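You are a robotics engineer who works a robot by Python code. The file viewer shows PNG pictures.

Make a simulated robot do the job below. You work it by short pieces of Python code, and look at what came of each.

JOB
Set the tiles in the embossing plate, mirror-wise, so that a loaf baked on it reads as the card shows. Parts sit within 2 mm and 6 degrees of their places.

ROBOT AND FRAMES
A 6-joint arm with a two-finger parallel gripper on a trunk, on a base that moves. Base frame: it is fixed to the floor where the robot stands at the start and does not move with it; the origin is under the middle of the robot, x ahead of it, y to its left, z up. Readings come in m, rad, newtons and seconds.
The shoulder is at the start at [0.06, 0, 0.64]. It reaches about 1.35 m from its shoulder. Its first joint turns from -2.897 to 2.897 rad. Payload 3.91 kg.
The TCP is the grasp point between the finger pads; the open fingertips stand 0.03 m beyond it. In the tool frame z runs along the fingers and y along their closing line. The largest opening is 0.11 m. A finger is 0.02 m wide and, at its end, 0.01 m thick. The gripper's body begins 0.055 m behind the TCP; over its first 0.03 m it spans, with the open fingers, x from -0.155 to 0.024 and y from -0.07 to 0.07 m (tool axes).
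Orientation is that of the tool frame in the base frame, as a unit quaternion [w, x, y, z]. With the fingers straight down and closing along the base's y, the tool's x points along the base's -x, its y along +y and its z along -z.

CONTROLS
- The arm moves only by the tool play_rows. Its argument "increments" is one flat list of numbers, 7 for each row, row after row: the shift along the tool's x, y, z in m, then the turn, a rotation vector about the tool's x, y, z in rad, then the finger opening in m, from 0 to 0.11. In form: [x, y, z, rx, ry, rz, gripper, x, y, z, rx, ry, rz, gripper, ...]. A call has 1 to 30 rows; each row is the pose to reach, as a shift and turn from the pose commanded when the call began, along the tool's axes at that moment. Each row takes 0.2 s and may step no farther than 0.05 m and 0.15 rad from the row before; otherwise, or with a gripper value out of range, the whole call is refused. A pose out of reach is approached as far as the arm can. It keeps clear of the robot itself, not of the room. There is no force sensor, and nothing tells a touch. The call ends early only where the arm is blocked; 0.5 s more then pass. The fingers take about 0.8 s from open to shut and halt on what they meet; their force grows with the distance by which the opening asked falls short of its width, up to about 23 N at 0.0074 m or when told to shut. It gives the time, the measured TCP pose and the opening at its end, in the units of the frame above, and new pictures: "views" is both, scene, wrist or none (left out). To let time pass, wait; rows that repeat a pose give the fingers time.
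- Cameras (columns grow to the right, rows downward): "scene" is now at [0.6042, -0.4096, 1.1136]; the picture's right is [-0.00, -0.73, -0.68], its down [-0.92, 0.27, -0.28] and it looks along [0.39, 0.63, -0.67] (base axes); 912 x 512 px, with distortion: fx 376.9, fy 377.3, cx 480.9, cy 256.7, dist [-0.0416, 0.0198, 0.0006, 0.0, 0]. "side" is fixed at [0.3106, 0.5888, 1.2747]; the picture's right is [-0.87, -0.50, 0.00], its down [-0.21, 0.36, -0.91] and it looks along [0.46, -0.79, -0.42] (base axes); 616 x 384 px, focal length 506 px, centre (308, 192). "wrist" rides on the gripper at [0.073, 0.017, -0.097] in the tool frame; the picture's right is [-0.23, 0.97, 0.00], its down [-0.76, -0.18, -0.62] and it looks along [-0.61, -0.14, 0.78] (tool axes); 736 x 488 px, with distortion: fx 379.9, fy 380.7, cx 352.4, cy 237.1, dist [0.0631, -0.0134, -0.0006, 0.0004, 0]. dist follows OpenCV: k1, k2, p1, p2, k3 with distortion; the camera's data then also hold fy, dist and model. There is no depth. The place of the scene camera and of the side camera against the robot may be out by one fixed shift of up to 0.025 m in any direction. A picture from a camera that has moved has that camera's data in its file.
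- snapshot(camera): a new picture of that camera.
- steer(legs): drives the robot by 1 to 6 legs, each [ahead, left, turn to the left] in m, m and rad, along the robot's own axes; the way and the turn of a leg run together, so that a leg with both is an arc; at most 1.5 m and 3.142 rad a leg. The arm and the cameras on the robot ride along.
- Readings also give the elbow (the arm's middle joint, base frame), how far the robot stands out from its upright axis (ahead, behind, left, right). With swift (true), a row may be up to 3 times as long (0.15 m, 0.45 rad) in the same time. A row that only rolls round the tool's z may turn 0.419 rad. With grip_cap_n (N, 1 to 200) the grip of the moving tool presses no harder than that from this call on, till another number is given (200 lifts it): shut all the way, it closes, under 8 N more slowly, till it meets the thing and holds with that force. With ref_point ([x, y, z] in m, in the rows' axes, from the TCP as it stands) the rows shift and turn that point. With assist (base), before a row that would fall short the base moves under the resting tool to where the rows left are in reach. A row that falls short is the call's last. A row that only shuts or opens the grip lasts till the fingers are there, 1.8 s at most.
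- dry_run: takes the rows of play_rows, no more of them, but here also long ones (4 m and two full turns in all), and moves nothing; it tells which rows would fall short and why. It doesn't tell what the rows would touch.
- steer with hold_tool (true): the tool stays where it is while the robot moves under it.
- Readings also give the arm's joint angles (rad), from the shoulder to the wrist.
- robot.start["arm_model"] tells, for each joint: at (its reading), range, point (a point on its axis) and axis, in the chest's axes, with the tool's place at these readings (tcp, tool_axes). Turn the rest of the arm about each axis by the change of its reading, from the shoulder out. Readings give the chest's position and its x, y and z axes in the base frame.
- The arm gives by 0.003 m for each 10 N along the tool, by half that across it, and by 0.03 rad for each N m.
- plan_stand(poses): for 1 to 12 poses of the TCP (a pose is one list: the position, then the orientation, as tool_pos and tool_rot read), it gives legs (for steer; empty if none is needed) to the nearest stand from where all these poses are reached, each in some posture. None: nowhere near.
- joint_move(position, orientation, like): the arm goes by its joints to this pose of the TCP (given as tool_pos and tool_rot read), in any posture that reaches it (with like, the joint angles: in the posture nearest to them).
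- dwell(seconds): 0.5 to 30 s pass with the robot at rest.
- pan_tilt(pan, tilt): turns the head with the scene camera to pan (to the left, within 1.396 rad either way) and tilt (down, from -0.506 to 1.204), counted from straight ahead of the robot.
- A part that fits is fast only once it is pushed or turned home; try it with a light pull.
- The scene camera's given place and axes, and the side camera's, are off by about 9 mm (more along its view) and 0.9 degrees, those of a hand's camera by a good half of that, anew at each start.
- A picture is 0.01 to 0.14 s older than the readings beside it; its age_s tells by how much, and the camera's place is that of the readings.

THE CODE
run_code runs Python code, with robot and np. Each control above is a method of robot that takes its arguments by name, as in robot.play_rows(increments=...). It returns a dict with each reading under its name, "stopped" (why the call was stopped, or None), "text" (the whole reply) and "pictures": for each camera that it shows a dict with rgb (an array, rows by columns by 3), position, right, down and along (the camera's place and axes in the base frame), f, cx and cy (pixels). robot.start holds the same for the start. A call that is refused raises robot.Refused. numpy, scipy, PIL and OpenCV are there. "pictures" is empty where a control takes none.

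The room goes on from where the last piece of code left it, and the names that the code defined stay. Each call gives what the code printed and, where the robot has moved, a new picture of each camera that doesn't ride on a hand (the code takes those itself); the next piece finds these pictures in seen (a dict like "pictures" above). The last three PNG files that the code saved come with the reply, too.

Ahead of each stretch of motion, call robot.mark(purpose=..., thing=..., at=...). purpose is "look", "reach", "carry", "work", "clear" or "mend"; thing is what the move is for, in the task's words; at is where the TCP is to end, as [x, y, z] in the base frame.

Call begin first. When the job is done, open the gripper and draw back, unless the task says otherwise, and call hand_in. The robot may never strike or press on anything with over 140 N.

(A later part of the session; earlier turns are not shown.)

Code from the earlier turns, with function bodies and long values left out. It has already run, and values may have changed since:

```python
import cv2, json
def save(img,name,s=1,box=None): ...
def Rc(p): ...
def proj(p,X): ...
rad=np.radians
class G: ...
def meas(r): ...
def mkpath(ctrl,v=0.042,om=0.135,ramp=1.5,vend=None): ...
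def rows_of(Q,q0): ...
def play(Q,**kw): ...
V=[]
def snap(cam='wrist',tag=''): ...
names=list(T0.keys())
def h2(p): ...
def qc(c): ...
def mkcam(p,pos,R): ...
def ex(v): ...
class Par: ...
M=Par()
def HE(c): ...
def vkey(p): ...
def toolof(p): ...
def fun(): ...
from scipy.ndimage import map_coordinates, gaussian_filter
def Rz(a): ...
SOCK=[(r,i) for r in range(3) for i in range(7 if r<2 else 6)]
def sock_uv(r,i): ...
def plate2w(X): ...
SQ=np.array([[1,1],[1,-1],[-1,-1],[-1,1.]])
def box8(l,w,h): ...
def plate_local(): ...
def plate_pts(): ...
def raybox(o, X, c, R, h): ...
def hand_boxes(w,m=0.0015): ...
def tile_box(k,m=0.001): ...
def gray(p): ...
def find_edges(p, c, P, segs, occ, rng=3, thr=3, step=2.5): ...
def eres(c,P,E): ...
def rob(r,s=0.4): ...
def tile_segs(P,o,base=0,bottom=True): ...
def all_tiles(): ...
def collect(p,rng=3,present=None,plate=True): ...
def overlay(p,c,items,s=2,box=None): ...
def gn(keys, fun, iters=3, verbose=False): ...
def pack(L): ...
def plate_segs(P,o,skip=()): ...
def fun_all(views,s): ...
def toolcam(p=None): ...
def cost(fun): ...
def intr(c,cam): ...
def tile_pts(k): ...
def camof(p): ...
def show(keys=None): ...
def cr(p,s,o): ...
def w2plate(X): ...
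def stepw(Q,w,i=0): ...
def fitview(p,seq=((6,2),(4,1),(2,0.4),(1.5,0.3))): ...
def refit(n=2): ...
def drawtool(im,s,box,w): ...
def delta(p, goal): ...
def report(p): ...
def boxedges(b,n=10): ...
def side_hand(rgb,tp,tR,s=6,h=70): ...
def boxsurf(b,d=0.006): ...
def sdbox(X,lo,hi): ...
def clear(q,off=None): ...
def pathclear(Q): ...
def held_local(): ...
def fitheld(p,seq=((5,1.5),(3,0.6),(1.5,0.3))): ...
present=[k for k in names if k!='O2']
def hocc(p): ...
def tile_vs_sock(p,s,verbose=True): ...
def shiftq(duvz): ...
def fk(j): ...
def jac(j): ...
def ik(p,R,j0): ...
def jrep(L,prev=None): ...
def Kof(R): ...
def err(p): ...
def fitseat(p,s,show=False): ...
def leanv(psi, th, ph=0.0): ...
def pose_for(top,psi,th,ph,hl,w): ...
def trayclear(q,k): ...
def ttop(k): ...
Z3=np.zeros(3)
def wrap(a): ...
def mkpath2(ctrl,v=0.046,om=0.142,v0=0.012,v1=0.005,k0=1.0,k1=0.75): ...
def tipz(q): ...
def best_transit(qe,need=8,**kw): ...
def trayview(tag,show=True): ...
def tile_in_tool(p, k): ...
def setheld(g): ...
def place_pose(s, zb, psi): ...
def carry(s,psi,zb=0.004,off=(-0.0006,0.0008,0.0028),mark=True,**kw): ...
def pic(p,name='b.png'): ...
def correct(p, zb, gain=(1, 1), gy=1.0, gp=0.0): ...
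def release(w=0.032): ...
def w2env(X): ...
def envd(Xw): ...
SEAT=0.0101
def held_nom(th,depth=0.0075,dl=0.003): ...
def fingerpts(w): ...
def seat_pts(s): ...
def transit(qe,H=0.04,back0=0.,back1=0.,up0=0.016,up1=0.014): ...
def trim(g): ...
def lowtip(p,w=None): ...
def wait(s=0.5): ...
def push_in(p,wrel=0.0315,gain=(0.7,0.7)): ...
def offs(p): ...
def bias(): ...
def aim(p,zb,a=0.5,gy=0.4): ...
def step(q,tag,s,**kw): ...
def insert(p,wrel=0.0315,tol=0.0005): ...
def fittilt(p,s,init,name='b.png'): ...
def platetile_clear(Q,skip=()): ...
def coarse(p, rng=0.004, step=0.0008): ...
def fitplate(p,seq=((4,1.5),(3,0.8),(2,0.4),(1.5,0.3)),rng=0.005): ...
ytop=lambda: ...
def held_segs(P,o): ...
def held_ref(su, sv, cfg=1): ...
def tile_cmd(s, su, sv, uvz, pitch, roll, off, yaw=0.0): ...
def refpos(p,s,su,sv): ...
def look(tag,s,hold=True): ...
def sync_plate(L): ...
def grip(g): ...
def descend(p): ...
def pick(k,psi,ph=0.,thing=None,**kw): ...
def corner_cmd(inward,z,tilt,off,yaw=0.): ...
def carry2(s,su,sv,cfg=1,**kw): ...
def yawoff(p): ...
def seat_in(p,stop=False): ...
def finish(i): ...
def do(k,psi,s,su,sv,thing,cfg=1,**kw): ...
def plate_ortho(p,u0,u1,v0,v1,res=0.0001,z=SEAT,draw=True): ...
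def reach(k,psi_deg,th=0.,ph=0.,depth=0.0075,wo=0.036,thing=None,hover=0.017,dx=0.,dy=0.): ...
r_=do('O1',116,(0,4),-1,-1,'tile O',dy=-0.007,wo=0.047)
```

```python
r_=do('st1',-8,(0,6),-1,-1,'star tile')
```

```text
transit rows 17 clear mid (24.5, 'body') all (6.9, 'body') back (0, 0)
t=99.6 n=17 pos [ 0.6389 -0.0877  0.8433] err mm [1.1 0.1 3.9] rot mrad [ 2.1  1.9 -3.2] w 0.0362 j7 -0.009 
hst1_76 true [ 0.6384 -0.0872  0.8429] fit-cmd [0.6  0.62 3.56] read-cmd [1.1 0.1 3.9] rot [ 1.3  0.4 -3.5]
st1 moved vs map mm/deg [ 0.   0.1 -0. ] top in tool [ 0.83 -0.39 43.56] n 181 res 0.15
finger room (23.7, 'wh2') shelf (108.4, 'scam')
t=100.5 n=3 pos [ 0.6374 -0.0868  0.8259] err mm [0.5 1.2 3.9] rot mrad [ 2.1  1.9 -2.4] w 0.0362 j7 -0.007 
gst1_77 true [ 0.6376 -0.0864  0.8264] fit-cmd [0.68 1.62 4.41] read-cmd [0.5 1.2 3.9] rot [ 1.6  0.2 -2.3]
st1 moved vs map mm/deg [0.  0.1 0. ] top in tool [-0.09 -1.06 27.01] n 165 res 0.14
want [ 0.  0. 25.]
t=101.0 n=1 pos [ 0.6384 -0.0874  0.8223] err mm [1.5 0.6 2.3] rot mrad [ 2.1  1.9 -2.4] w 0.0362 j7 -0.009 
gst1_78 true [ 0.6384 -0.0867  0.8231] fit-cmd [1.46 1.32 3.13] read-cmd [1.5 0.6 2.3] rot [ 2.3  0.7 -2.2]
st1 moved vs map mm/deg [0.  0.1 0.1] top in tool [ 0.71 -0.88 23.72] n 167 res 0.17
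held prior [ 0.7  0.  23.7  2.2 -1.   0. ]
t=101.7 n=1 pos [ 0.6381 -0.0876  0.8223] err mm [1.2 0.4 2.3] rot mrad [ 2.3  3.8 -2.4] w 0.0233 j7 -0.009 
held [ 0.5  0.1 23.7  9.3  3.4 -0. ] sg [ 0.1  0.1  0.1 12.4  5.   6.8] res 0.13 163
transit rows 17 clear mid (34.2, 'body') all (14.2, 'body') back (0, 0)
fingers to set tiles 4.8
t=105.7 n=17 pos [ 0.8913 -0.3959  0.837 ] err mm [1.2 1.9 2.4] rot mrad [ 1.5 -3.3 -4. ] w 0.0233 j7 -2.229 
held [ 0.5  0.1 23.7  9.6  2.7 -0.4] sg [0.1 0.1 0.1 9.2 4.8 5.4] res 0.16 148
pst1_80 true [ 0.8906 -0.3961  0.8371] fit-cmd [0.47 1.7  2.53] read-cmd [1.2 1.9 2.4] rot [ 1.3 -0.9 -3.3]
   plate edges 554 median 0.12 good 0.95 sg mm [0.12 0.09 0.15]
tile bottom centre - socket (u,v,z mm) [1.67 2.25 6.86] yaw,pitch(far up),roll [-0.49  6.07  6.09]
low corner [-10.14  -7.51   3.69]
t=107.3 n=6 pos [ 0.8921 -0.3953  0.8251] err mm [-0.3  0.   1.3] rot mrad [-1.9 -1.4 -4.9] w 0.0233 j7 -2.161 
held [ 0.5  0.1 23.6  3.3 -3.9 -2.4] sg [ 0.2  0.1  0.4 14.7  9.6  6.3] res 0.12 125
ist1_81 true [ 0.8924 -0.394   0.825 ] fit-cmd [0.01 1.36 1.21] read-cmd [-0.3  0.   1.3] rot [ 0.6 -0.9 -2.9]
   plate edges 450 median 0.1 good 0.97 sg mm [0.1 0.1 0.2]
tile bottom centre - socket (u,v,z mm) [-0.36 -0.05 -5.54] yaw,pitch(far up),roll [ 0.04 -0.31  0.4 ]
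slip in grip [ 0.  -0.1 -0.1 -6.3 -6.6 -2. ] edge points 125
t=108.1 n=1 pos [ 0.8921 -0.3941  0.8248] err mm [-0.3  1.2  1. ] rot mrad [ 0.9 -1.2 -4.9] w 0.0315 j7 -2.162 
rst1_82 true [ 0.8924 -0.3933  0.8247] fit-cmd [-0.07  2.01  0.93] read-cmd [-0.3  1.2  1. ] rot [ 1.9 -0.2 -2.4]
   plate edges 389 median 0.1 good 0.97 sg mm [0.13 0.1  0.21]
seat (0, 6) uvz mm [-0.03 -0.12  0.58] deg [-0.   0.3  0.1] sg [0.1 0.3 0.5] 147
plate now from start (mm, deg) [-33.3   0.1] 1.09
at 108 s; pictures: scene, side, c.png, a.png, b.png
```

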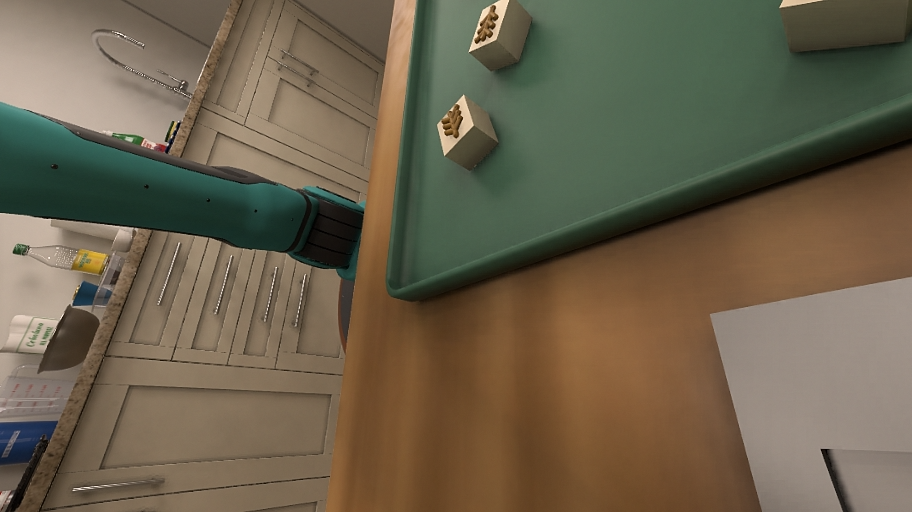

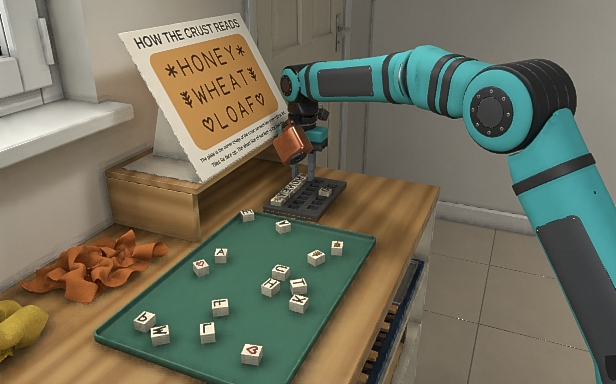

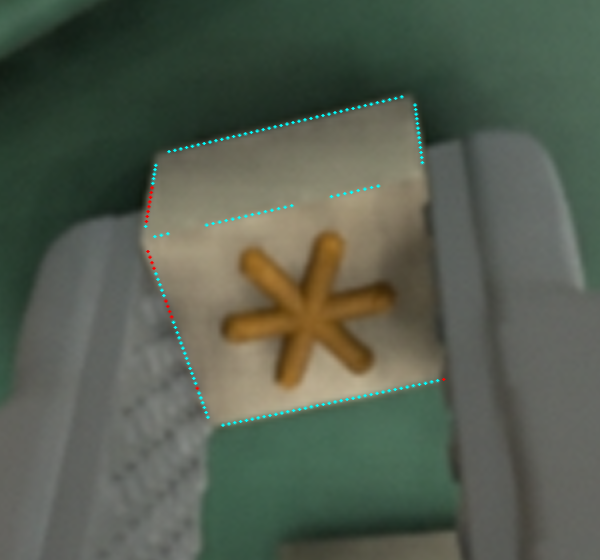

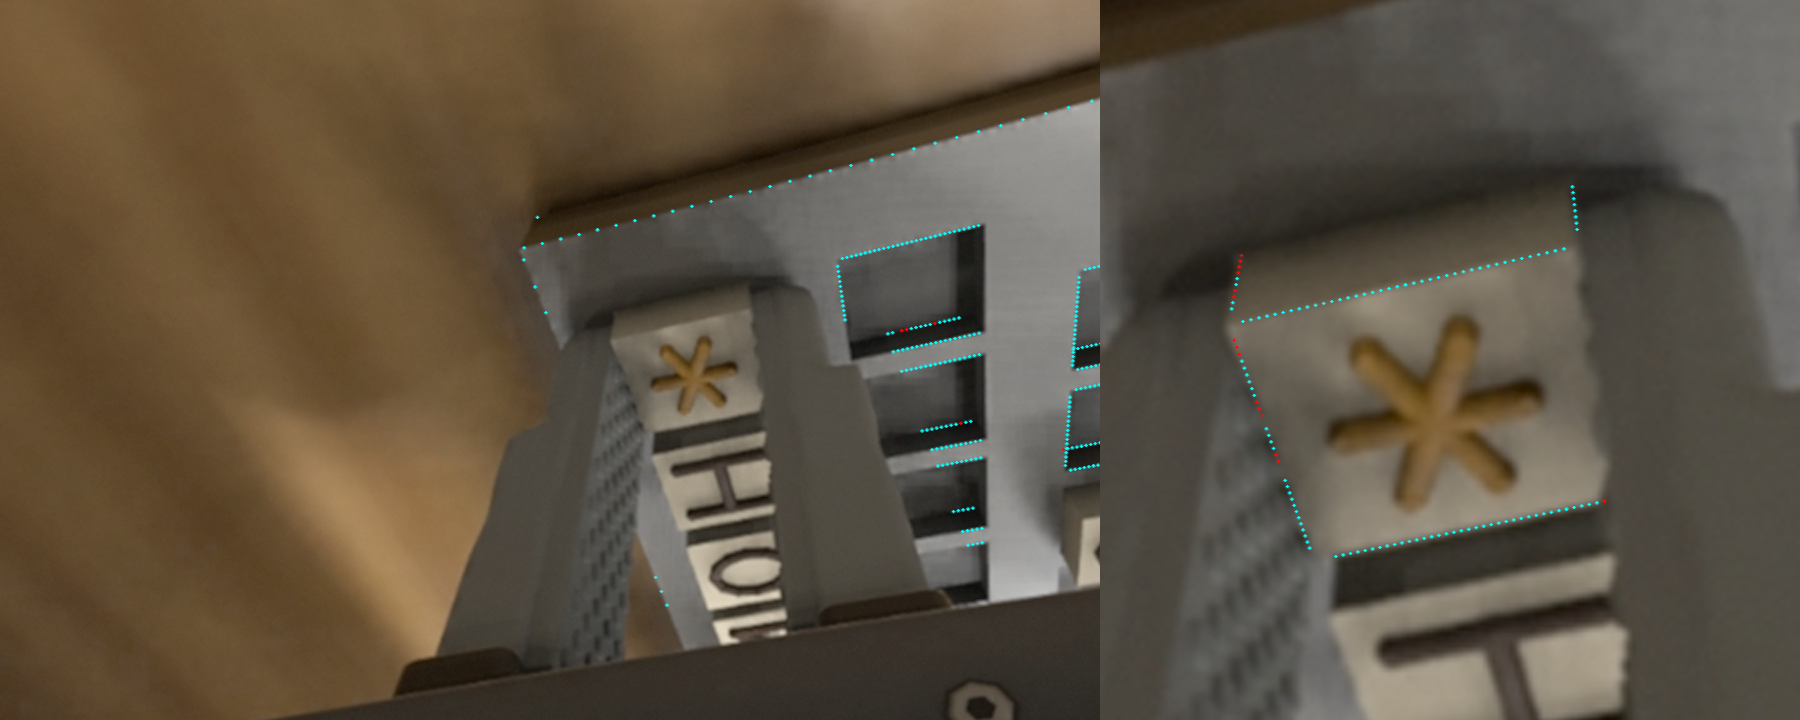

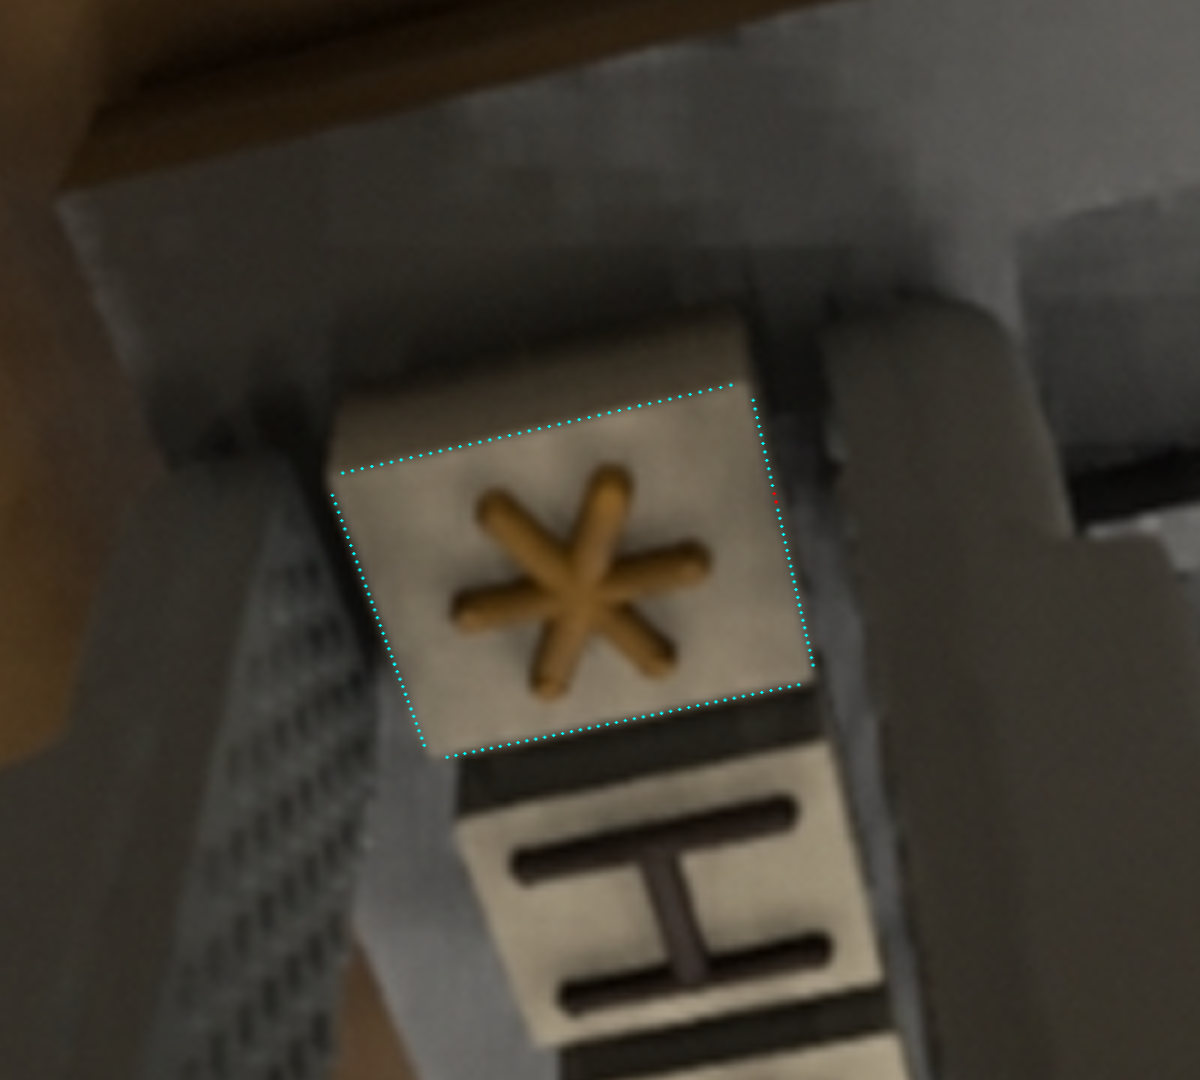

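```python
_pl=plate_local()
_tl=np.vstack([sock_uv(*s)+[0,0,SEAT]+box8(*M.v['tdim']) for s in SOCK])
_all=np.vstack([_pl,_tl]);NP_=len(_pl)
def plate_pts(): return plate2w(_all)
import inspect
def collect(p,rng=3,present=None,plate=True):
    c=camof(p);P=all_tiles();occ=hocc(p);E=[np.zeros((0,8))];present=p.get('tiles',names)
    for n,k in enumerate(names):
        if k not in present: continue
        near=[tile_box(q) for q in present if q!=k and np.linalg.norm(M.v['t'+q][:2]-M.v['t'+k][:2])<0.08]
        E.append(find_edges(p,c,P,tile_segs(P,c['position'],8*n),occ+near,rng,thr=5))
    p['Et']=np.vstack(E);p['Ep']=np.zeros((0,8))
    if present: return      # tray views: the plate is loose, leave it out
    P=plate_pts();pl_=list(p.get('placed',()));skip=pl_+([G.job['s']] if 'held' in p and G.sunk else [])
    S=plate_segs(P,c['position'],skip);E=[]
    for sg in S:
        if sg[0]<8:   # long outer edges, in pieces
            for a in np.linspace(0,1,5)[:-1]:
                Pp=np.vstack([P[sg[0]]+a*(P[sg[1]]-P[sg[0]]),P[sg[0]]+(a+0.25)*(P[sg[1]]-P[sg[0]])])
                e=find_edges(p,c,Pp,[(0,1,sg[2],sg[3])],occ,rng,thr=2,step=3);e[:,0]=sg[0];e[:,1]=sg[1];e[:,2]=a+0.25*e[:,2];E.append(e)
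    E.append(find_edges(p,c,P,[a for a in S if a[0]>=8],occ,rng,thr=2))
    nb=len(occ)-len(pl_)
    for n,s in enumerate(pl_):
        if G.placed.get(s)=='N': continue
        E.append(find_edges(p,c,P,tile_segs(P,c['position'],NP_+8*SOCK.index(s),False),occ[:nb+n]+occ[nb+n+1:],rng,thr=5,step=7))
    p['Ep']=np.vstack(E)
def coarse(p,rng=0.004,step=0.0008):
    c=camof(p);P=plate_pts();o=c['position'];occ=hocc(p);pl_=list(p['placed']);nb=len(occ)-len(pl_);X=[];Tg=[]
    def add(S,oc):
        for i,j,pol,ins in S:
            t=np.linspace(0.1,0.9,30 if i<8 else 6)[:,None];x=P[i]+t*(P[j]-P[i]);ok=((x-o)@c['along']>0.04)
            for b in oc: ok&=~raybox(o,x,*b)
            X.append(x[ok]);Tg.append(np.repeat([(P[j]-P[i])/np.linalg.norm(P[j]-P[i])],ok.sum(),0))
    add(plate_segs(P,o,pl_),occ)
    for n,s in enumerate(pl_): add(tile_segs(P,o,NP_+8*SOCK.index(s),False),occ[:nb+n]+occ[nb+n+1:])
    X=np.vstack(X);Tg=np.vstack(Tg);uv=proj(c,X);t=proj(c,X+1e-4*Tg)-uv;t/=np.linalg.norm(t,axis=1)[:,None]
    g=gaussian_filter(np.log(gray(p)+15),1.2);gy,gx=np.gradient(g);best=(-1,);R=Rz(M.v['plate'][3])
    for du in np.arange(-rng,rng+1e-6,step):
        for dv in np.arange(-rng,rng+1e-6,step):
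            d=R@[du,dv,0];u=proj(c,X+d);a=map_coordinates(gx,[u[:,1],u[:,0]],order=1);b=map_coordinates(gy,[u[:,1],u[:,0]],order=1)
            sc=np.minimum(abs(-a*t[:,1]+b*t[:,0]),0.06).sum()
            if sc>best[0]: best=(sc,d)
    return best[1]
def grip(g):
    J=G.job;tp,tR=toolof(g);e=tR@(g['d']-J['hl']);el=g['d']-J['hl']
    assert -0.0028<e[2]<0.002 and abs(el[0])<0.0031 and abs(el[1])<0.0035,('off',e)
    J['hl']=J['hl']*[1,0,1];setheld(g);q=G.q.copy();q[6]=0.016;play([q],grip_cap_n=16)
    c=snap('wrist','c'+J['k']);fitheld(c,((5,2),(3,1),(2,0.5),(1.5,0.3)));M.pr['held'][0][:]=M.v['held'];M.pr['held'][1][:]=[0.001,0.0004,0.00015,0.012,0.008,0.008]
    save(overlay(c,toolcam(),[(held_local(),c['Eh'])],3,(270,110,420,250)),'c.png')
    assert 0.0215<G.last['width']<0.0255
    present.remove(J['k']);return c
def pick(k,psi,ph=0.,thing=None,**kw):
    G.sunk=False
    p=reach(k,psi,0.,ph,thing=thing,**kw);g=descend(p)
    tp,tR=toolof(g);e=tR@(g['d']-G.job['hl'])
    if not -0.0028<e[2]<0.002 or np.hypot(*e[:2])>0.003: g=trim(g)
    return grip(g)
G.sunk=True;r_=look('chk_',None,False)
r_=do('wh1',-17,(1,6),1,1,'wheat ear tile')
```

```text
chk_83 true [ 0.8921 -0.3946  0.8246] fit-cmd [-0.3   0.77  0.77] read-cmd [-0.3  1.2  1. ] rot [ 2.4  0.9 -4.6]
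   plate edges 655 median 0.11 good 0.96 sg mm [0.08 0.07 0.11]
transit rows 18 clear mid (20.2, 'body') all (5.8, 'body') back (0, 0)
t=112.0 n=18 pos [ 0.687  -0.0962  0.84  ] err mm [0.5 1.1 0.6] rot mrad [0.3 2.  0. ] w 0.0359 j7 0.147 
hwh1_84 true [ 0.6872 -0.0952  0.8402] fit-cmd [0.68 2.02 0.86] read-cmd [0.5 1.1 0.6] rot [ 1.3  0.8 -0.7]
wh1 moved vs map mm/deg [0.  0.  0.1] top in tool [ 0.37 -1.97 40.86] n 121 res 0.09
finger room (7.0, 'wh2') shelf (56.7, 'scam')
t=113.0 n=3 pos [ 0.6874 -0.0966  0.8249] err mm [1.9 2.4 2.1] rot mrad [ 0.3  2.  -1.9] w 0.0359 j7 0.143 
gwh1_85 true [ 0.6872 -0.0965  0.8229] fit-cmd [1.63 2.48 0.13] read-cmd [1.9 2.4 2.1] rot [  6.5  -2.7 -10.3]
wh1 moved vs map mm/deg [-0.6  1.1 -0.8] top in tool [ 1.68 -0.07 23.55] n 149 res 0.29
want [ 0.  0. 25.]
held prior [ 1.7  0.  23.5  7.   0.6  0. ]
t=113.9 n=1 pos [ 0.687  -0.0967  0.8254] err mm [1.5 2.3 2.6] rot mrad [ 0.6  4.  -1.9] w 0.0231 j7 0.141 
held [ 1.4  0.3 23.6  9.2 -6.2 -1.4] sg [ 0.1  0.1  0.1 11.8  8.9  6.7] res 0.19 125
transit rows 18 clear mid (29.9, 'scam') all (29.9, 'scam') back (0, 0)
fingers to set tiles 9.8
t=118.0 n=18 pos [ 0.8555 -0.3963  0.8377] err mm [-0.5 -0.1  3.4] rot mrad [ 1.5  0.9 -2.4] w 0.0231 j7 -2.11 
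held [ 2.2  0.8 23.7  6.4 -8.4 -1.1] sg [0.1 0.1 0.1 9.8 5.4 6. ] res 0.7 158
pwh1_87 true [ 0.8553 -0.3969  0.8367] fit-cmd [-0.7  -0.69  2.42] read-cmd [-0.5 -0.1  3.4] rot [ 3.3  1.8 -4. ]
   plate edges 332 median 0.13 good 0.98 sg mm [0.16 0.14 0.09]
tile bottom centre - socket (u,v,z mm) [-2.   -2.17  6.77] yaw,pitch(far up),roll [-0.56 -6.22 -5.66]
low corner [9.83 7.58 3.65]
t=119.5 n=6 pos [ 0.8534 -0.3979  0.829 ] err mm [-0.7  0.1  5.1] rot mrad [ 0.8 -5.7  3.3] w 0.0231 j7 -2.183 
held [ 2.2  0.8 24.1 -0.3 20.8 -1. ] sg [ 0.3  0.1  0.4 14.7  9.6  6.5] res 0.1 122
iwh1_88 true [ 0.8522 -0.4007  0.8281] fit-cmd [-1.87 -2.63  4.23] read-cmd [-0.7  0.1  5.1] rot [ 2.2 -3.  -6.8]
   plate edges 418 median 0.09 good 0.96 sg mm [0.13 0.06 0.08]
tile bottom centre - socket (u,v,z mm) [-1.27 -2.01 -2.88] yaw,pitch(far up),roll [-0.28 -0.2  -1.58]
slip in grip [ 0.   0.   0.3 -6.7 29.2  0. ] edge points 122
t=120.3 n=1 pos [ 0.8533 -0.397   0.8265] err mm [-0.8  1.   2.6] rot mrad [ 1.9 -1.3  0.5] w 0.0311 j7 -2.183 
rwh1_89 true [ 0.852 -0.401  0.826] fit-cmd [-2.12 -2.92  2.15] read-cmd [-0.8  1.   2.6] rot [ 1.7  0.6 -7.9]
   plate edges 443 median 0.11 good 0.96 sg mm [0.12 0.05 0.08]
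seat (1, 6) uvz mm [-0.2   0.12  0.04] deg [ 0.   0.6 -0.1] sg [0.1 0.3 0.5] 139
plate now from start (mm, deg) [-32.1   3. ] 1.62
at 120 s; pictures: scene, side, c.png, a.png, b.png
```

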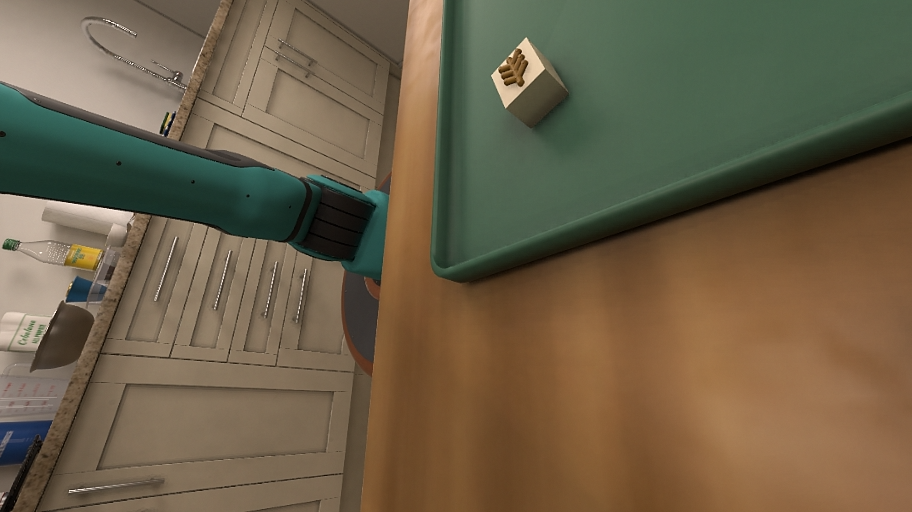

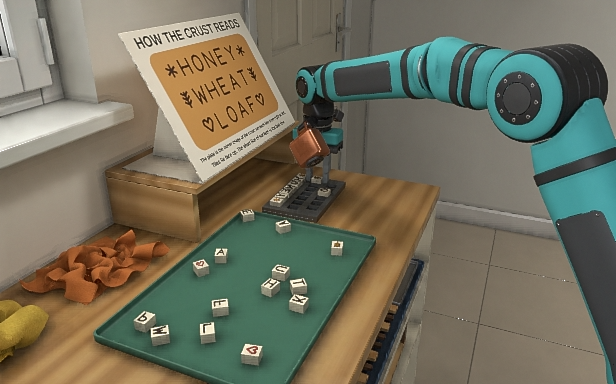

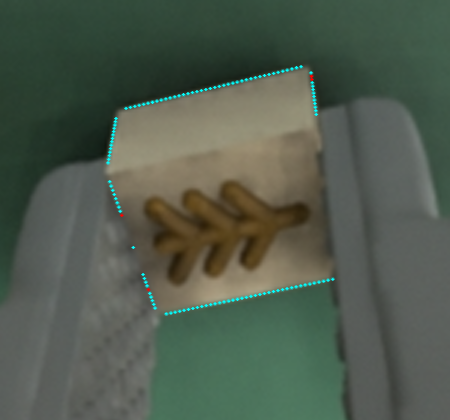

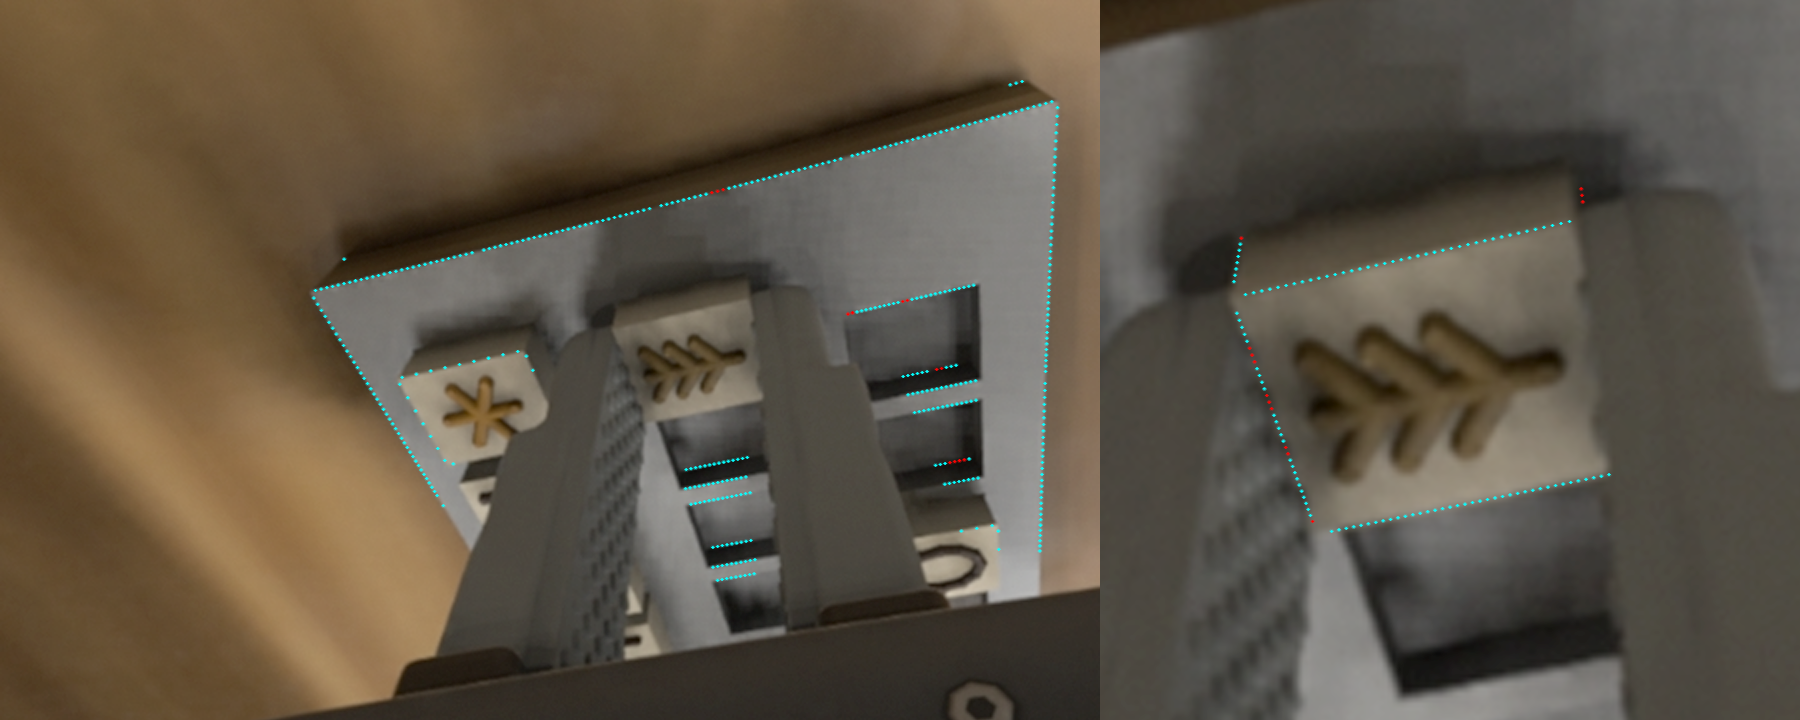

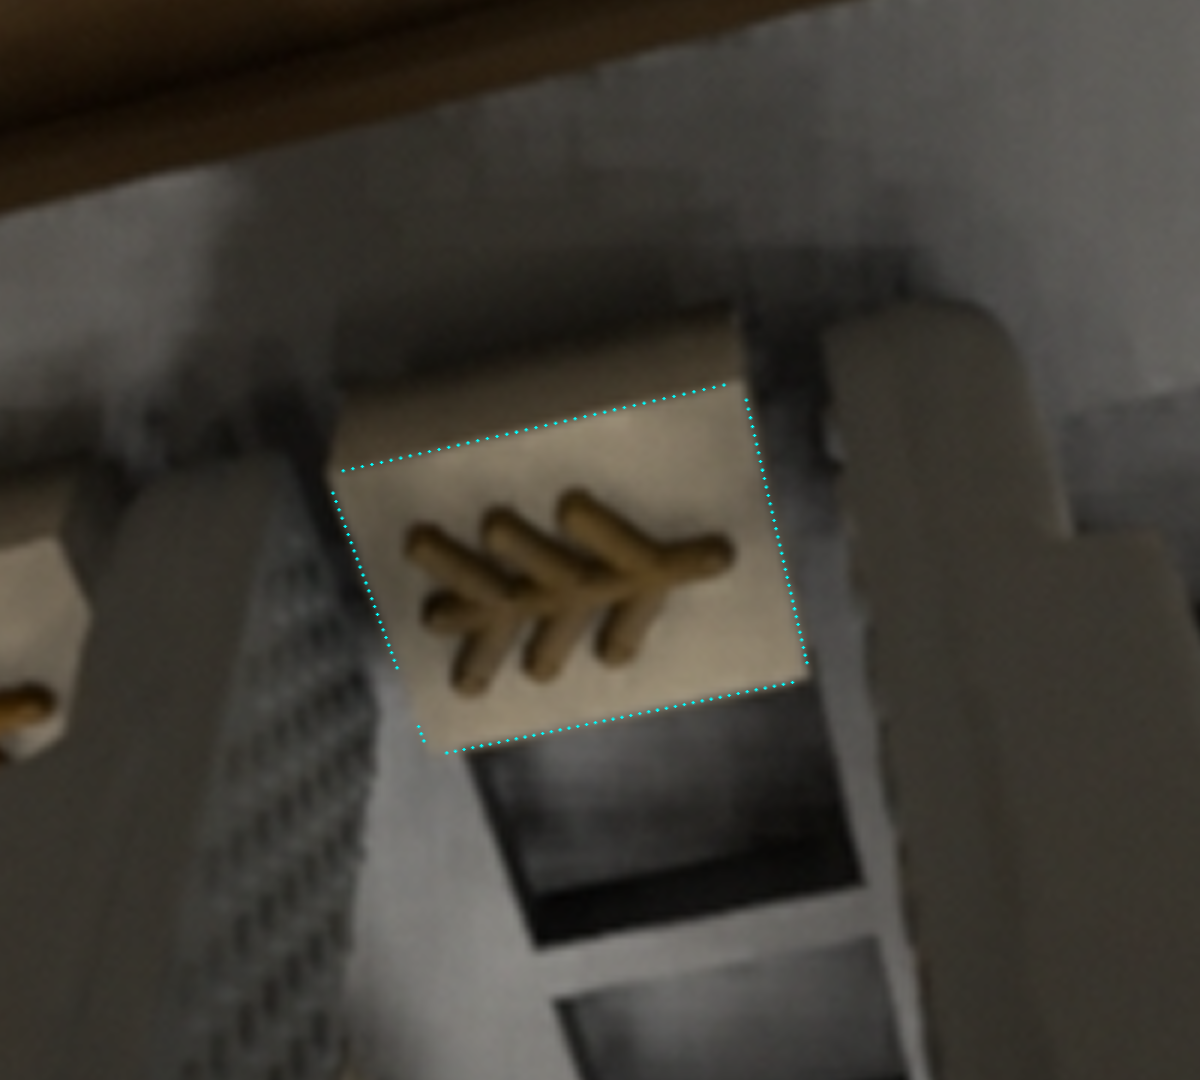

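```python
L_=V[-6:];print([a['tag'] for a in L_]);ims=[]
for a in L_[1:5]+[V[-8],V[-9]]:
    if 'held' in a: M.v['held']=a['held'].copy();im=overlay(a,toolcam(),[(held_local(),a['Eh'])],4,(280,110,420,240))
    elif len(a.get('Et',[])): im=overlay(a,camof(a),[(all_tiles(),a['Et'])],4,(280,110,420,240))
    else: im=cv2.resize(a['rgb'][110:240,280:420],None,fx=4,fy=4)
    im=(255*(im/255.)**0.75).astype(np.uint8);cv2.putText(im,a['tag'],(5,20),0,0.7,(255,255,0),2);ims.append(im)
save(np.vstack([np.hstack(ims[:3]),np.hstack(ims[3:])]),'a.png')
a=L_[1];save(overlay(a,camof(a),[(all_tiles(),a['Et'])],2),'b.png')
show(['wrist','tdim','iwrist']);print(toolcam()['position'],toolcam()['f'],toolcam()['cx'])
for a in L_: print(a['tag'],a['f'],a['cx'],a['cy'],a['dist'],a['age_s'])
```

```text
['hwh1_84', 'gwh1_85', 'cwh1', 'pwh1_87', 'iwh1_88', 'rwh1_89']
wrist [-0.0044  0.0011  0.0055 -0.0026 -0.0059  0.008 ] [0.0002 0.0002 0.0003 0.0012 0.0012 0.0017]
tdim [0.0241 0.0201 0.0159] [0. 0. 0.]
iwrist [ 0.  0. -0.  0.  0.  0.] [0. 0. 0. 0. 0. 0.]
[ 0.0681  0.0181 -0.0909] 379.90000001370214 352.399999883456
hwh1_84 379.9 352.4 237.1 [ 0.0631 -0.0134 -0.0006  0.0004  0.    ] 0.025
gwh1_85 379.9 352.4 237.1 [ 0.0631 -0.0134 -0.0006  0.0004  0.    ] 0.026
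cwh1 379.9 352.4 237.1 [ 0.0631 -0.0134 -0.0006  0.0004  0.    ] 0.044
pwh1_87 379.9 352.4 237.1 [ 0.0631 -0.0134 -0.0006  0.0004  0.    ] 0.05
iwh1_88 379.9 352.4 237.1 [ 0.0631 -0.0134 -0.0006  0.0004  0.    ] 0.036
rwh1_89 379.9 352.4 237.1 [ 0.0631 -0.0134 -0.0006  0.0004  0.    ] 0.054
at 120 s; pictures: a.png, b.png
```

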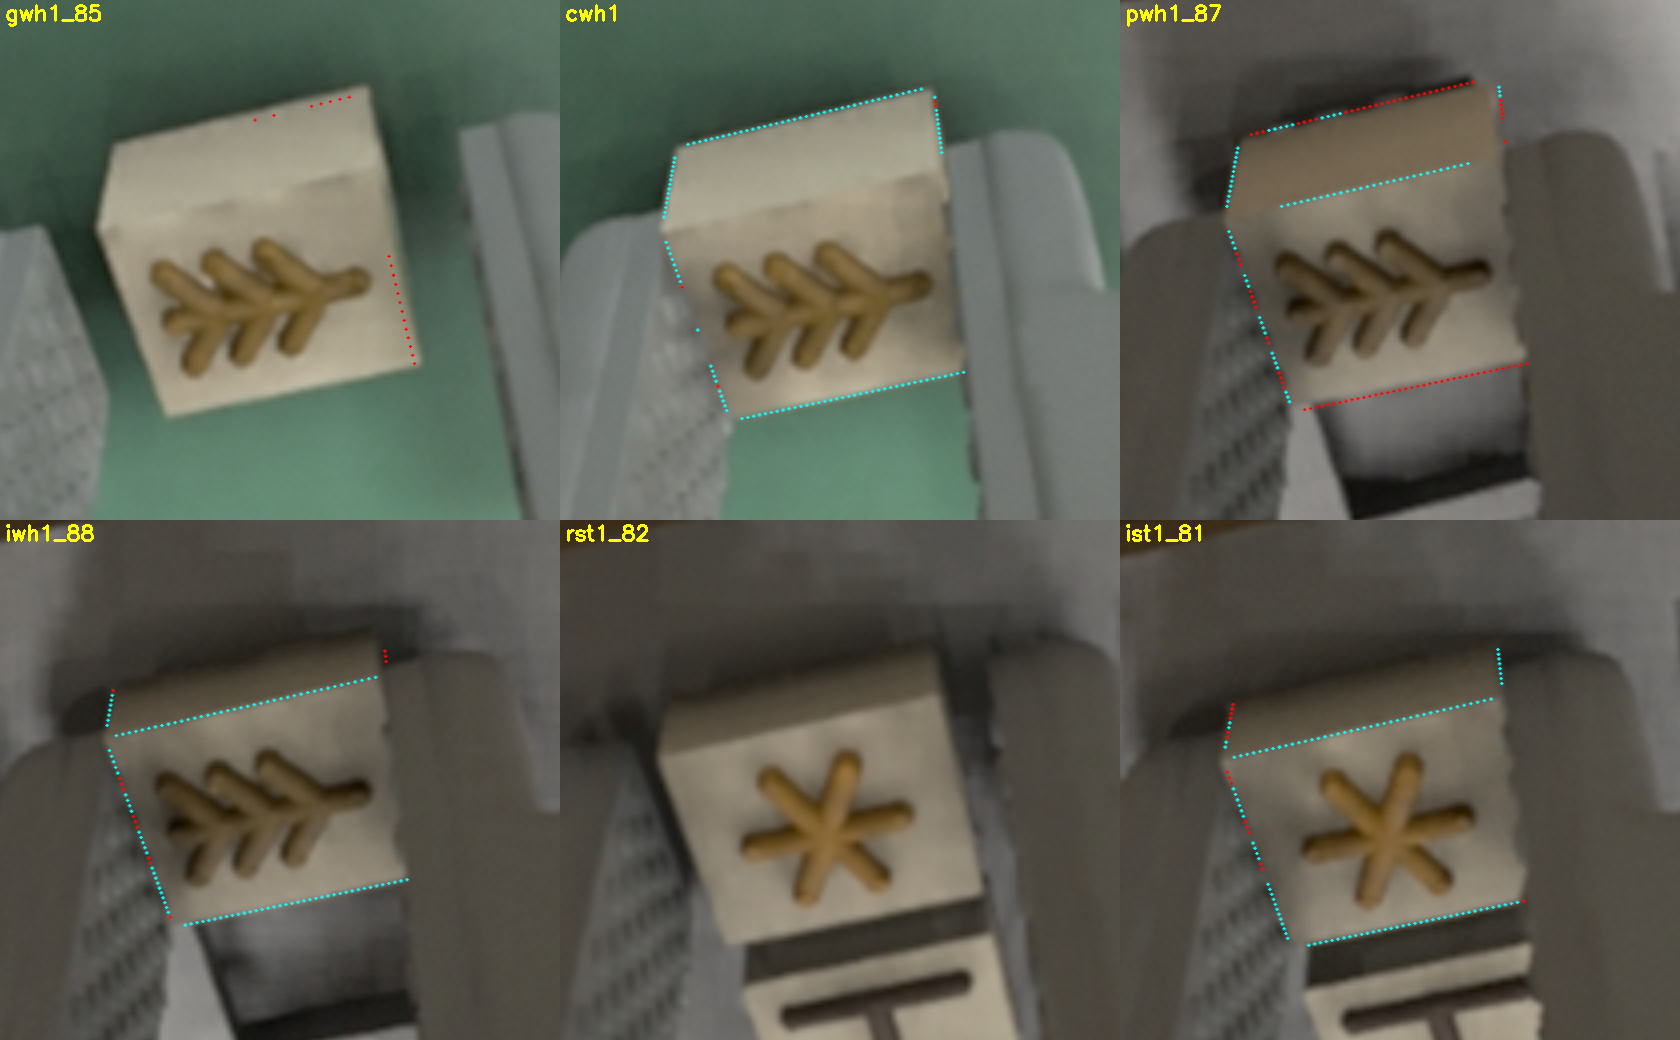

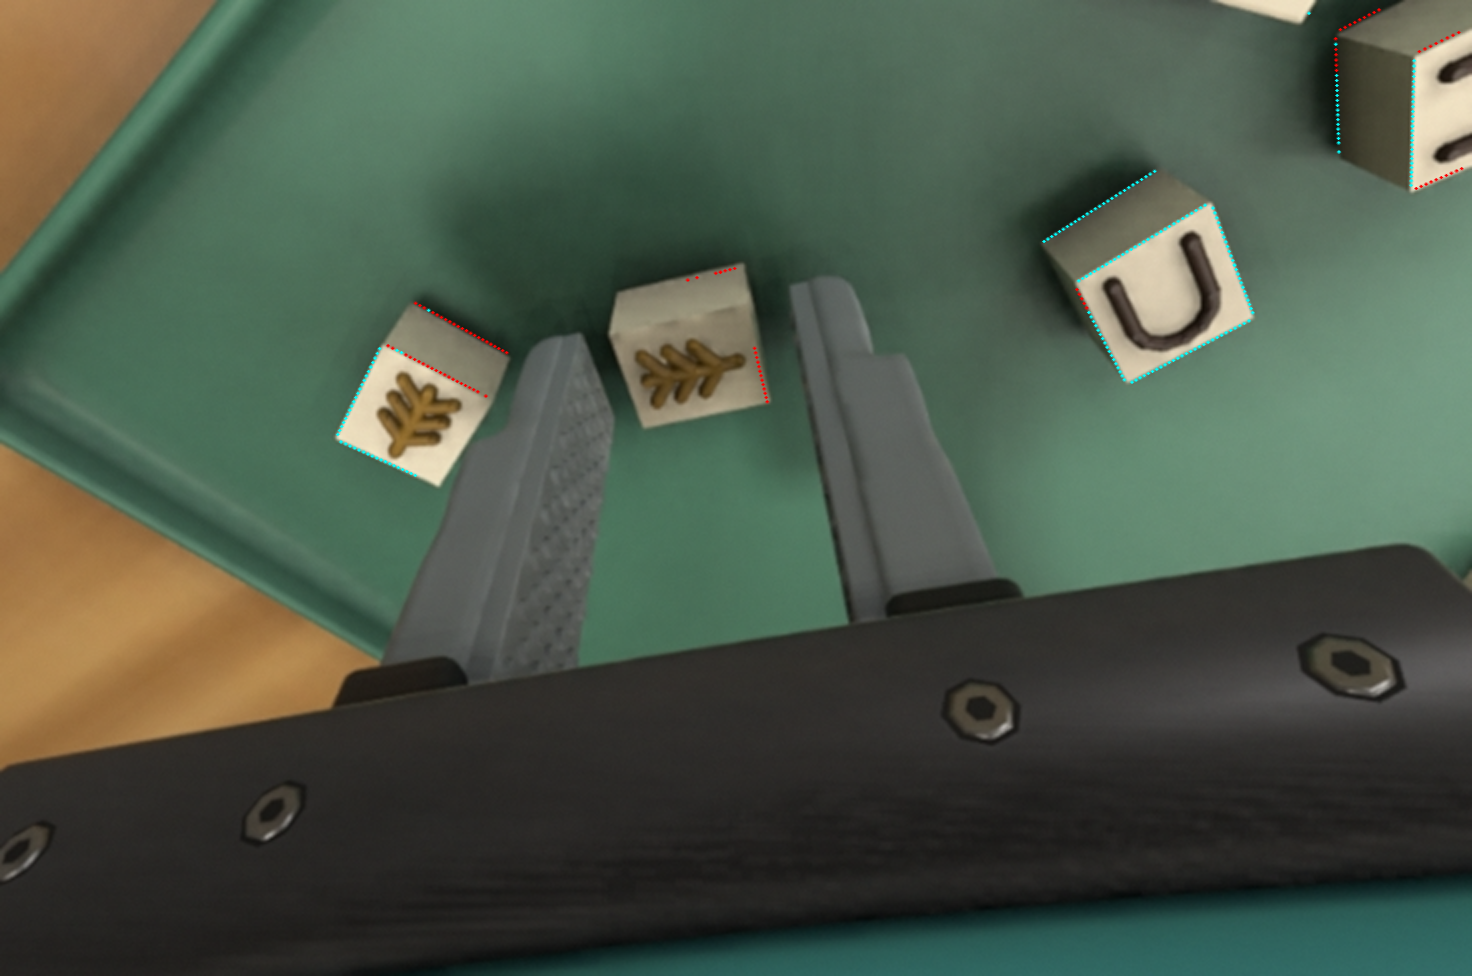

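```python
def tile_segs(P,o,base=0,bottom=True):
    ctr=P[base:base+4].mean(0);S=[];vis=[]
    for i in range(4):
        j=(i+1)%4;mid=(P[base+i]+P[base+j])/2;nn=(mid-ctr)/np.linalg.norm(mid-ctr);v=(o-mid)/np.linalg.norm(o-mid);f=nn@v;vis.append(f)
        S.append((base+i,base+j,0 if (f>0.25 and bottom) else -1,ctr))
        if bottom and f>0.25: S.append((base+4+i,base+4+j,0,mid))
    if bottom:
        for i in range(4):
            a,b=vis[i-1],vis[i]
            if max(a,b)>0.25 and min(a,b)<-0.02: S.append((base+i,base+4+i,0,ctr+[0,0,-0.008]))
    return S
def coarse_tray(p):
    c=camof(p);P=all_tiles();o=c['position'];occ=hocc(p);X=[];Tg=[]
    for n,k in enumerate(names):
        if k not in p['tiles']: continue
        for i,j,pol,ins in tile_segs(P,o,8*n):
            t=np.linspace(0.15,0.85,8)[:,None];x=P[i]+t*(P[j]-P[i]);cx=(x-o)@Rc(c);ok=(cx[:,2]>0.04)&(np.hypot(cx[:,0],cx[:,1])<1.2*cx[:,2])
            for b in occ: ok&=~raybox(o,x,*b)
            X.append(x[ok]);Tg.append(np.repeat([(P[j]-P[i])/np.linalg.norm(P[j]-P[i])],ok.sum(),0))
    X=np.vstack(X);Tg=np.vstack(Tg);uv=proj(c,X);t=proj(c,X+1e-4*Tg)-uv;t/=np.linalg.norm(t,axis=1)[:,None]
    g=gaussian_filter(np.log(p['rgb'][...,0].astype(float)+15),1.2);gy,gx=np.gradient(g);best=(-1,);R=np.arange(-0.004,0.0041,0.0008)
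    for dz in (-0.0016,-0.0008,0,0.0008,0.0016):
      for du in R:
        for dv in R:
            d=np.array([du,dv,dz]);u=proj(c,X+d);a=map_coordinates(gx,[u[:,1],u[:,0]],order=1);b=map_coordinates(gy,[u[:,1],u[:,0]],order=1)
            sc=np.minimum(abs(-a*t[:,1]+b*t[:,0]),0.15).sum()
            if sc>best[0]: best=(sc,d)
    return best[1]
def fit_tray(p,k):
    key=vkey(p);M.v[key][:]=0;M.pr[key][1][:3]=[.0015,.0015,.001];M.v[key][:3]=-coarse_tray(p)
    for rng,s in ((3,1.0),(2,0.5),(1.5,0.3)):
        collect(p,rng);gn([key],lambda:fun_all([p],s),2)
    r=abs(eres(camof(p),all_tiles(),p['Et']));p['res']=np.median(r);report(p);print('   tray edges',len(r),'median',p['res'].round(2),'good',(r<0.5).mean().round(2),'sg',(M.sg[key][:3]*1e3).round(2))
    p['d']=tile_in_tool(p,k)
def trayview(tag,show=True):
    k=G.job['k'];p=snap('wrist',tag+'_'+str(len(V)));p['tiles']=list(present);p['placed']=tuple(G.placed);G.p=p
    fit_tray(p,k)
    if show or p['res']>0.2: save(overlay(p,camof(p),[(all_tiles(),p['Et'])],2,(0,0,736,360)),'a.png')
    assert p['res']<0.22 and np.abs((p['t']-M.v['t'+k])[:2]).max()<0.0005,'tray fit'
    return p
def held_segs(P,o):
    ctr=P[:4].mean(0);S=[]
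    for i in range(4):
        j=(i+1)%4;mid=(P[i]+P[j])/2;nn=(mid-ctr)/np.linalg.norm(mid-ctr)
        if nn[1]>0.7: continue
        S.append((i,j,-1 if nn[1]<-0.7 else 0,ctr))
        if nn[0]>0.7:
            cf=(P[i]+P[j]+P[4+i]+P[4+j])/4
            S+=[(i,4+i,0,cf),(j,4+j,0,cf)]+([] if G.sunk else [(4+i,4+j,0,mid)])
    return S
def grip(g):
    J=G.job;tp,tR=toolof(g);e=tR@(g['d']-J['hl']);el=g['d']-J['hl']
    assert -0.0028<e[2]<0.002 and abs(el[0])<0.0031 and abs(el[1])<0.0035,('off',e)
    J['hl']=J['hl']*[1,0,1];setheld(g);M.pr['held'][1][1]=0.0002;q=G.q.copy();q[6]=0.016;play([q],grip_cap_n=16)
    c=snap('wrist','c'+J['k']);fitheld(c,((4,1.5),(3,1),(2,0.5),(1.5,0.3)));M.pr['held'][0][:]=M.v['held'];M.pr['held'][1][:]=[0.001,0.0002,0.00015,0.012,0.008,0.008]
    save(overlay(c,toolcam(),[(held_local(),c['Eh'])],3,(270,110,420,250)),'c.png')
    assert 0.0215<G.last['width']<0.0255 and abs(M.v['held'][1])<0.0003,'held'
    present.remove(J['k']);return c
for a in L_[:2]: fit_tray(a,'wh1')
save(overlay(a,camof(a),[(all_tiles(),a['Et'])],2,(0,0,736,360)),'b.png')
G.sunk=False;G.job['hl']=np.array([0,0,0.025]);setheld(L_[1]);fitheld(L_[2]);fitheld(L_[3])
```

```text
hwh1_84 true [ 0.6872 -0.0952  0.8403] fit-cmd [0.66 2.06 0.87] read-cmd [0.5 1.1 0.6] rot [ 0.7  0.7 -1.1]
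   tray edges 373 median 0.09 good 0.93 sg [0.11 0.11 0.11]
wh1 moved vs map mm/deg [0.  0.  0.1] top in tool [ 0.35 -1.96 40.87] n 146 res 0.1
gwh1_85 true [ 0.6872 -0.0969  0.8243] fit-cmd [1.71 2.08 1.49] read-cmd [1.9 2.4 2.1] rot [ 1.2  0.5 -2.9]
   tray edges 377 median 0.11 good 0.95 sg [0.08 0.08 0.1 ]
wh1 moved vs map mm/deg [0.  0.  0.1] top in tool [ 0.95 -0.37 24.91] n 175 res 0.12
held prior [ 1.   0.  24.9  1.  -0.8  0. ]
held [ 0.6 -0.  24.8  7.8  6.3  1. ] sg [ 0.1  0.1  0.1 11.6  4.8  6.5] res 0.12 157
held [ 1.6  0.4 25.  -3.  -0.  -3.2] sg [ 0.1  0.1  0.1 12.5  5.7  7.3] res 0.28 161
at 120 s; pictures: b.png
```

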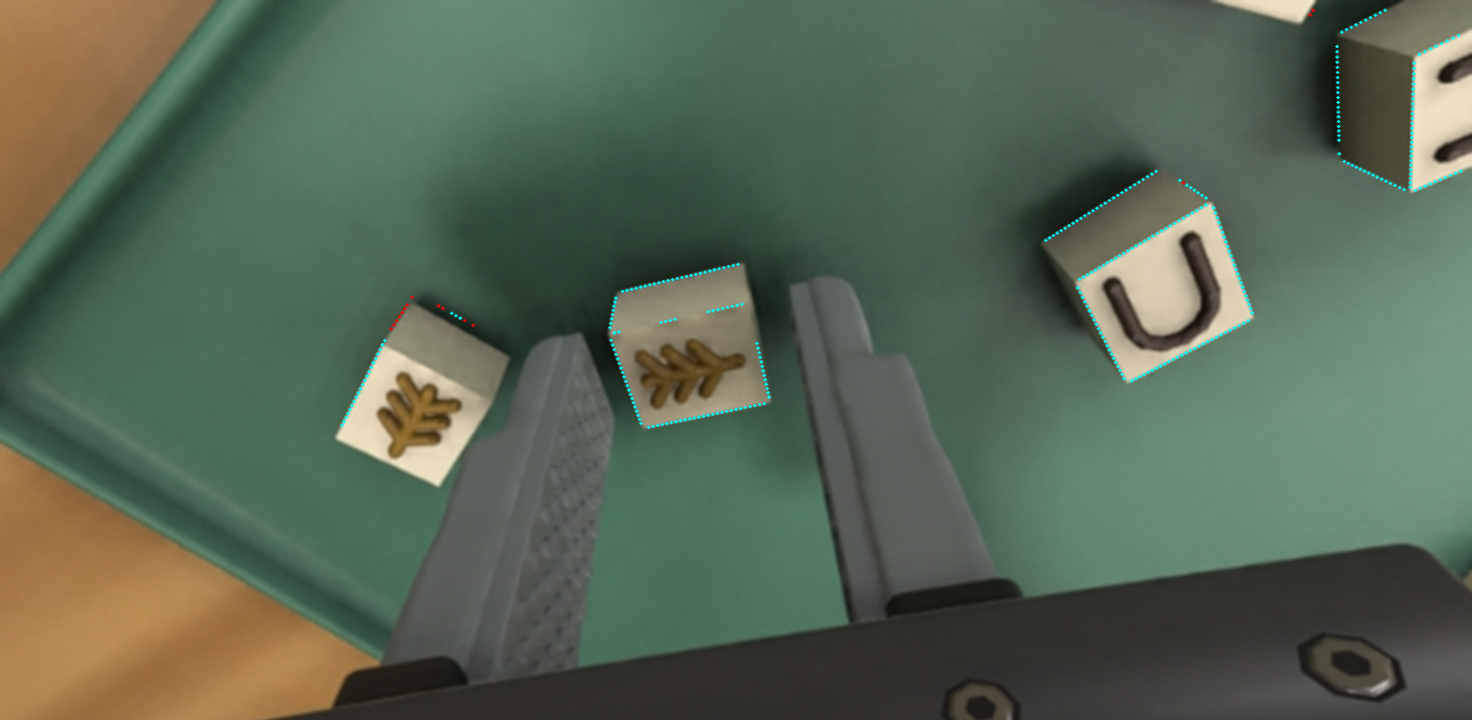

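```python
def byt(t): return [a for a in V if a['tag'].startswith(t)]
for k in ('wh1','st1','O1','E2'):
    c=byt('c'+k)[-1];print(k)
    for a in [c]+byt('p'+k+'_')[-1:]+byt('i'+k+'_')[-1:]:
        G.sunk=a['tag'][0]=='i';h=c['held'].copy();h[1]=0;h[3:]=0
        M.add('held',h,[0.002,0.0001,0.003,0.012,0.01,0.008]);old=a['held'].copy();fitheld(a,((4,1.5),(3,1),(2,0.5),(1.5,0.3)));a['held']=old
print(rows_of(transit(G.q+[0,0.2,0,0.5,0,0,0]),G.q)[6::7])
```

```text
wh1
held [ 0.8  0.  24.5  3.8  6.2 -0.4] sg [0.2 0.1 0.3 8.5 4.8 5.2] res 0.09 157
held [ 0.7  0.  26.8 -0.2 -9.8 -0.6] sg [0.2 0.1 0.3 9.  5.1 5.5] res 0.17 163
held [ 0.8  0.1 26.5 -0.6 -8.  -0.9] sg [0.2 0.1 0.4 9.8 7.1 5.5] res 0.14 124
st1
held [ 0.7  0.1 23.4  1.6  3.3 -1.6] sg [0.2 0.1 0.3 8.6 4.9 5.3] res 0.09 163
held [ 0.3  0.  24.   1.4  1.2 -1.8] sg [0.2 0.1 0.3 9.  5.1 5.5] res 0.16 149
held [ 0.5  0.  23.5 -0.4 -1.8 -2.9] sg [0.2 0.1 0.4 9.7 7.  5.5] res 0.1 125
O1
held [ 1.2 -0.1 25.7  4.6 -6.5 -0.4] sg [0.2 0.1 0.3 8.6 4.7 5.1] res 0.12 173
held [ 1.5  0.  25.2 -0.  -4.7  2.3] sg [0.2 0.1 0.3 8.9 6.  5.8] res 0.13 124
held [ 1.5  0.  25.3  0.9 -3.6 -2.7] sg [0.2 0.1 0.4 9.5 6.8 5.4] res 0.1 129
E2
held [ 0.3 -0.  24.4  2.9  2.7 -4. ] sg [0.2 0.1 0.3 8.5 4.5 5.1] res 0.09 176
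held [ 0.3  0.  24.4  2.   4.8 -2.6] sg [0.2 0.1 0.3 8.9 5.5 5.5] res 0.17 131
held [ 0.3  0.  24.4  1.  -0.9 -3.8] sg [0.2 0.1 0.4 9.6 6.9 5.6] res 0.12 123
[0.031, 0.031, 0.031, 0.030999999999999996, 0.031, 0.031000000000000003, 0.031, 0.031, 0.031]
at 120 s; pictures: none, as the robot has not moved
```

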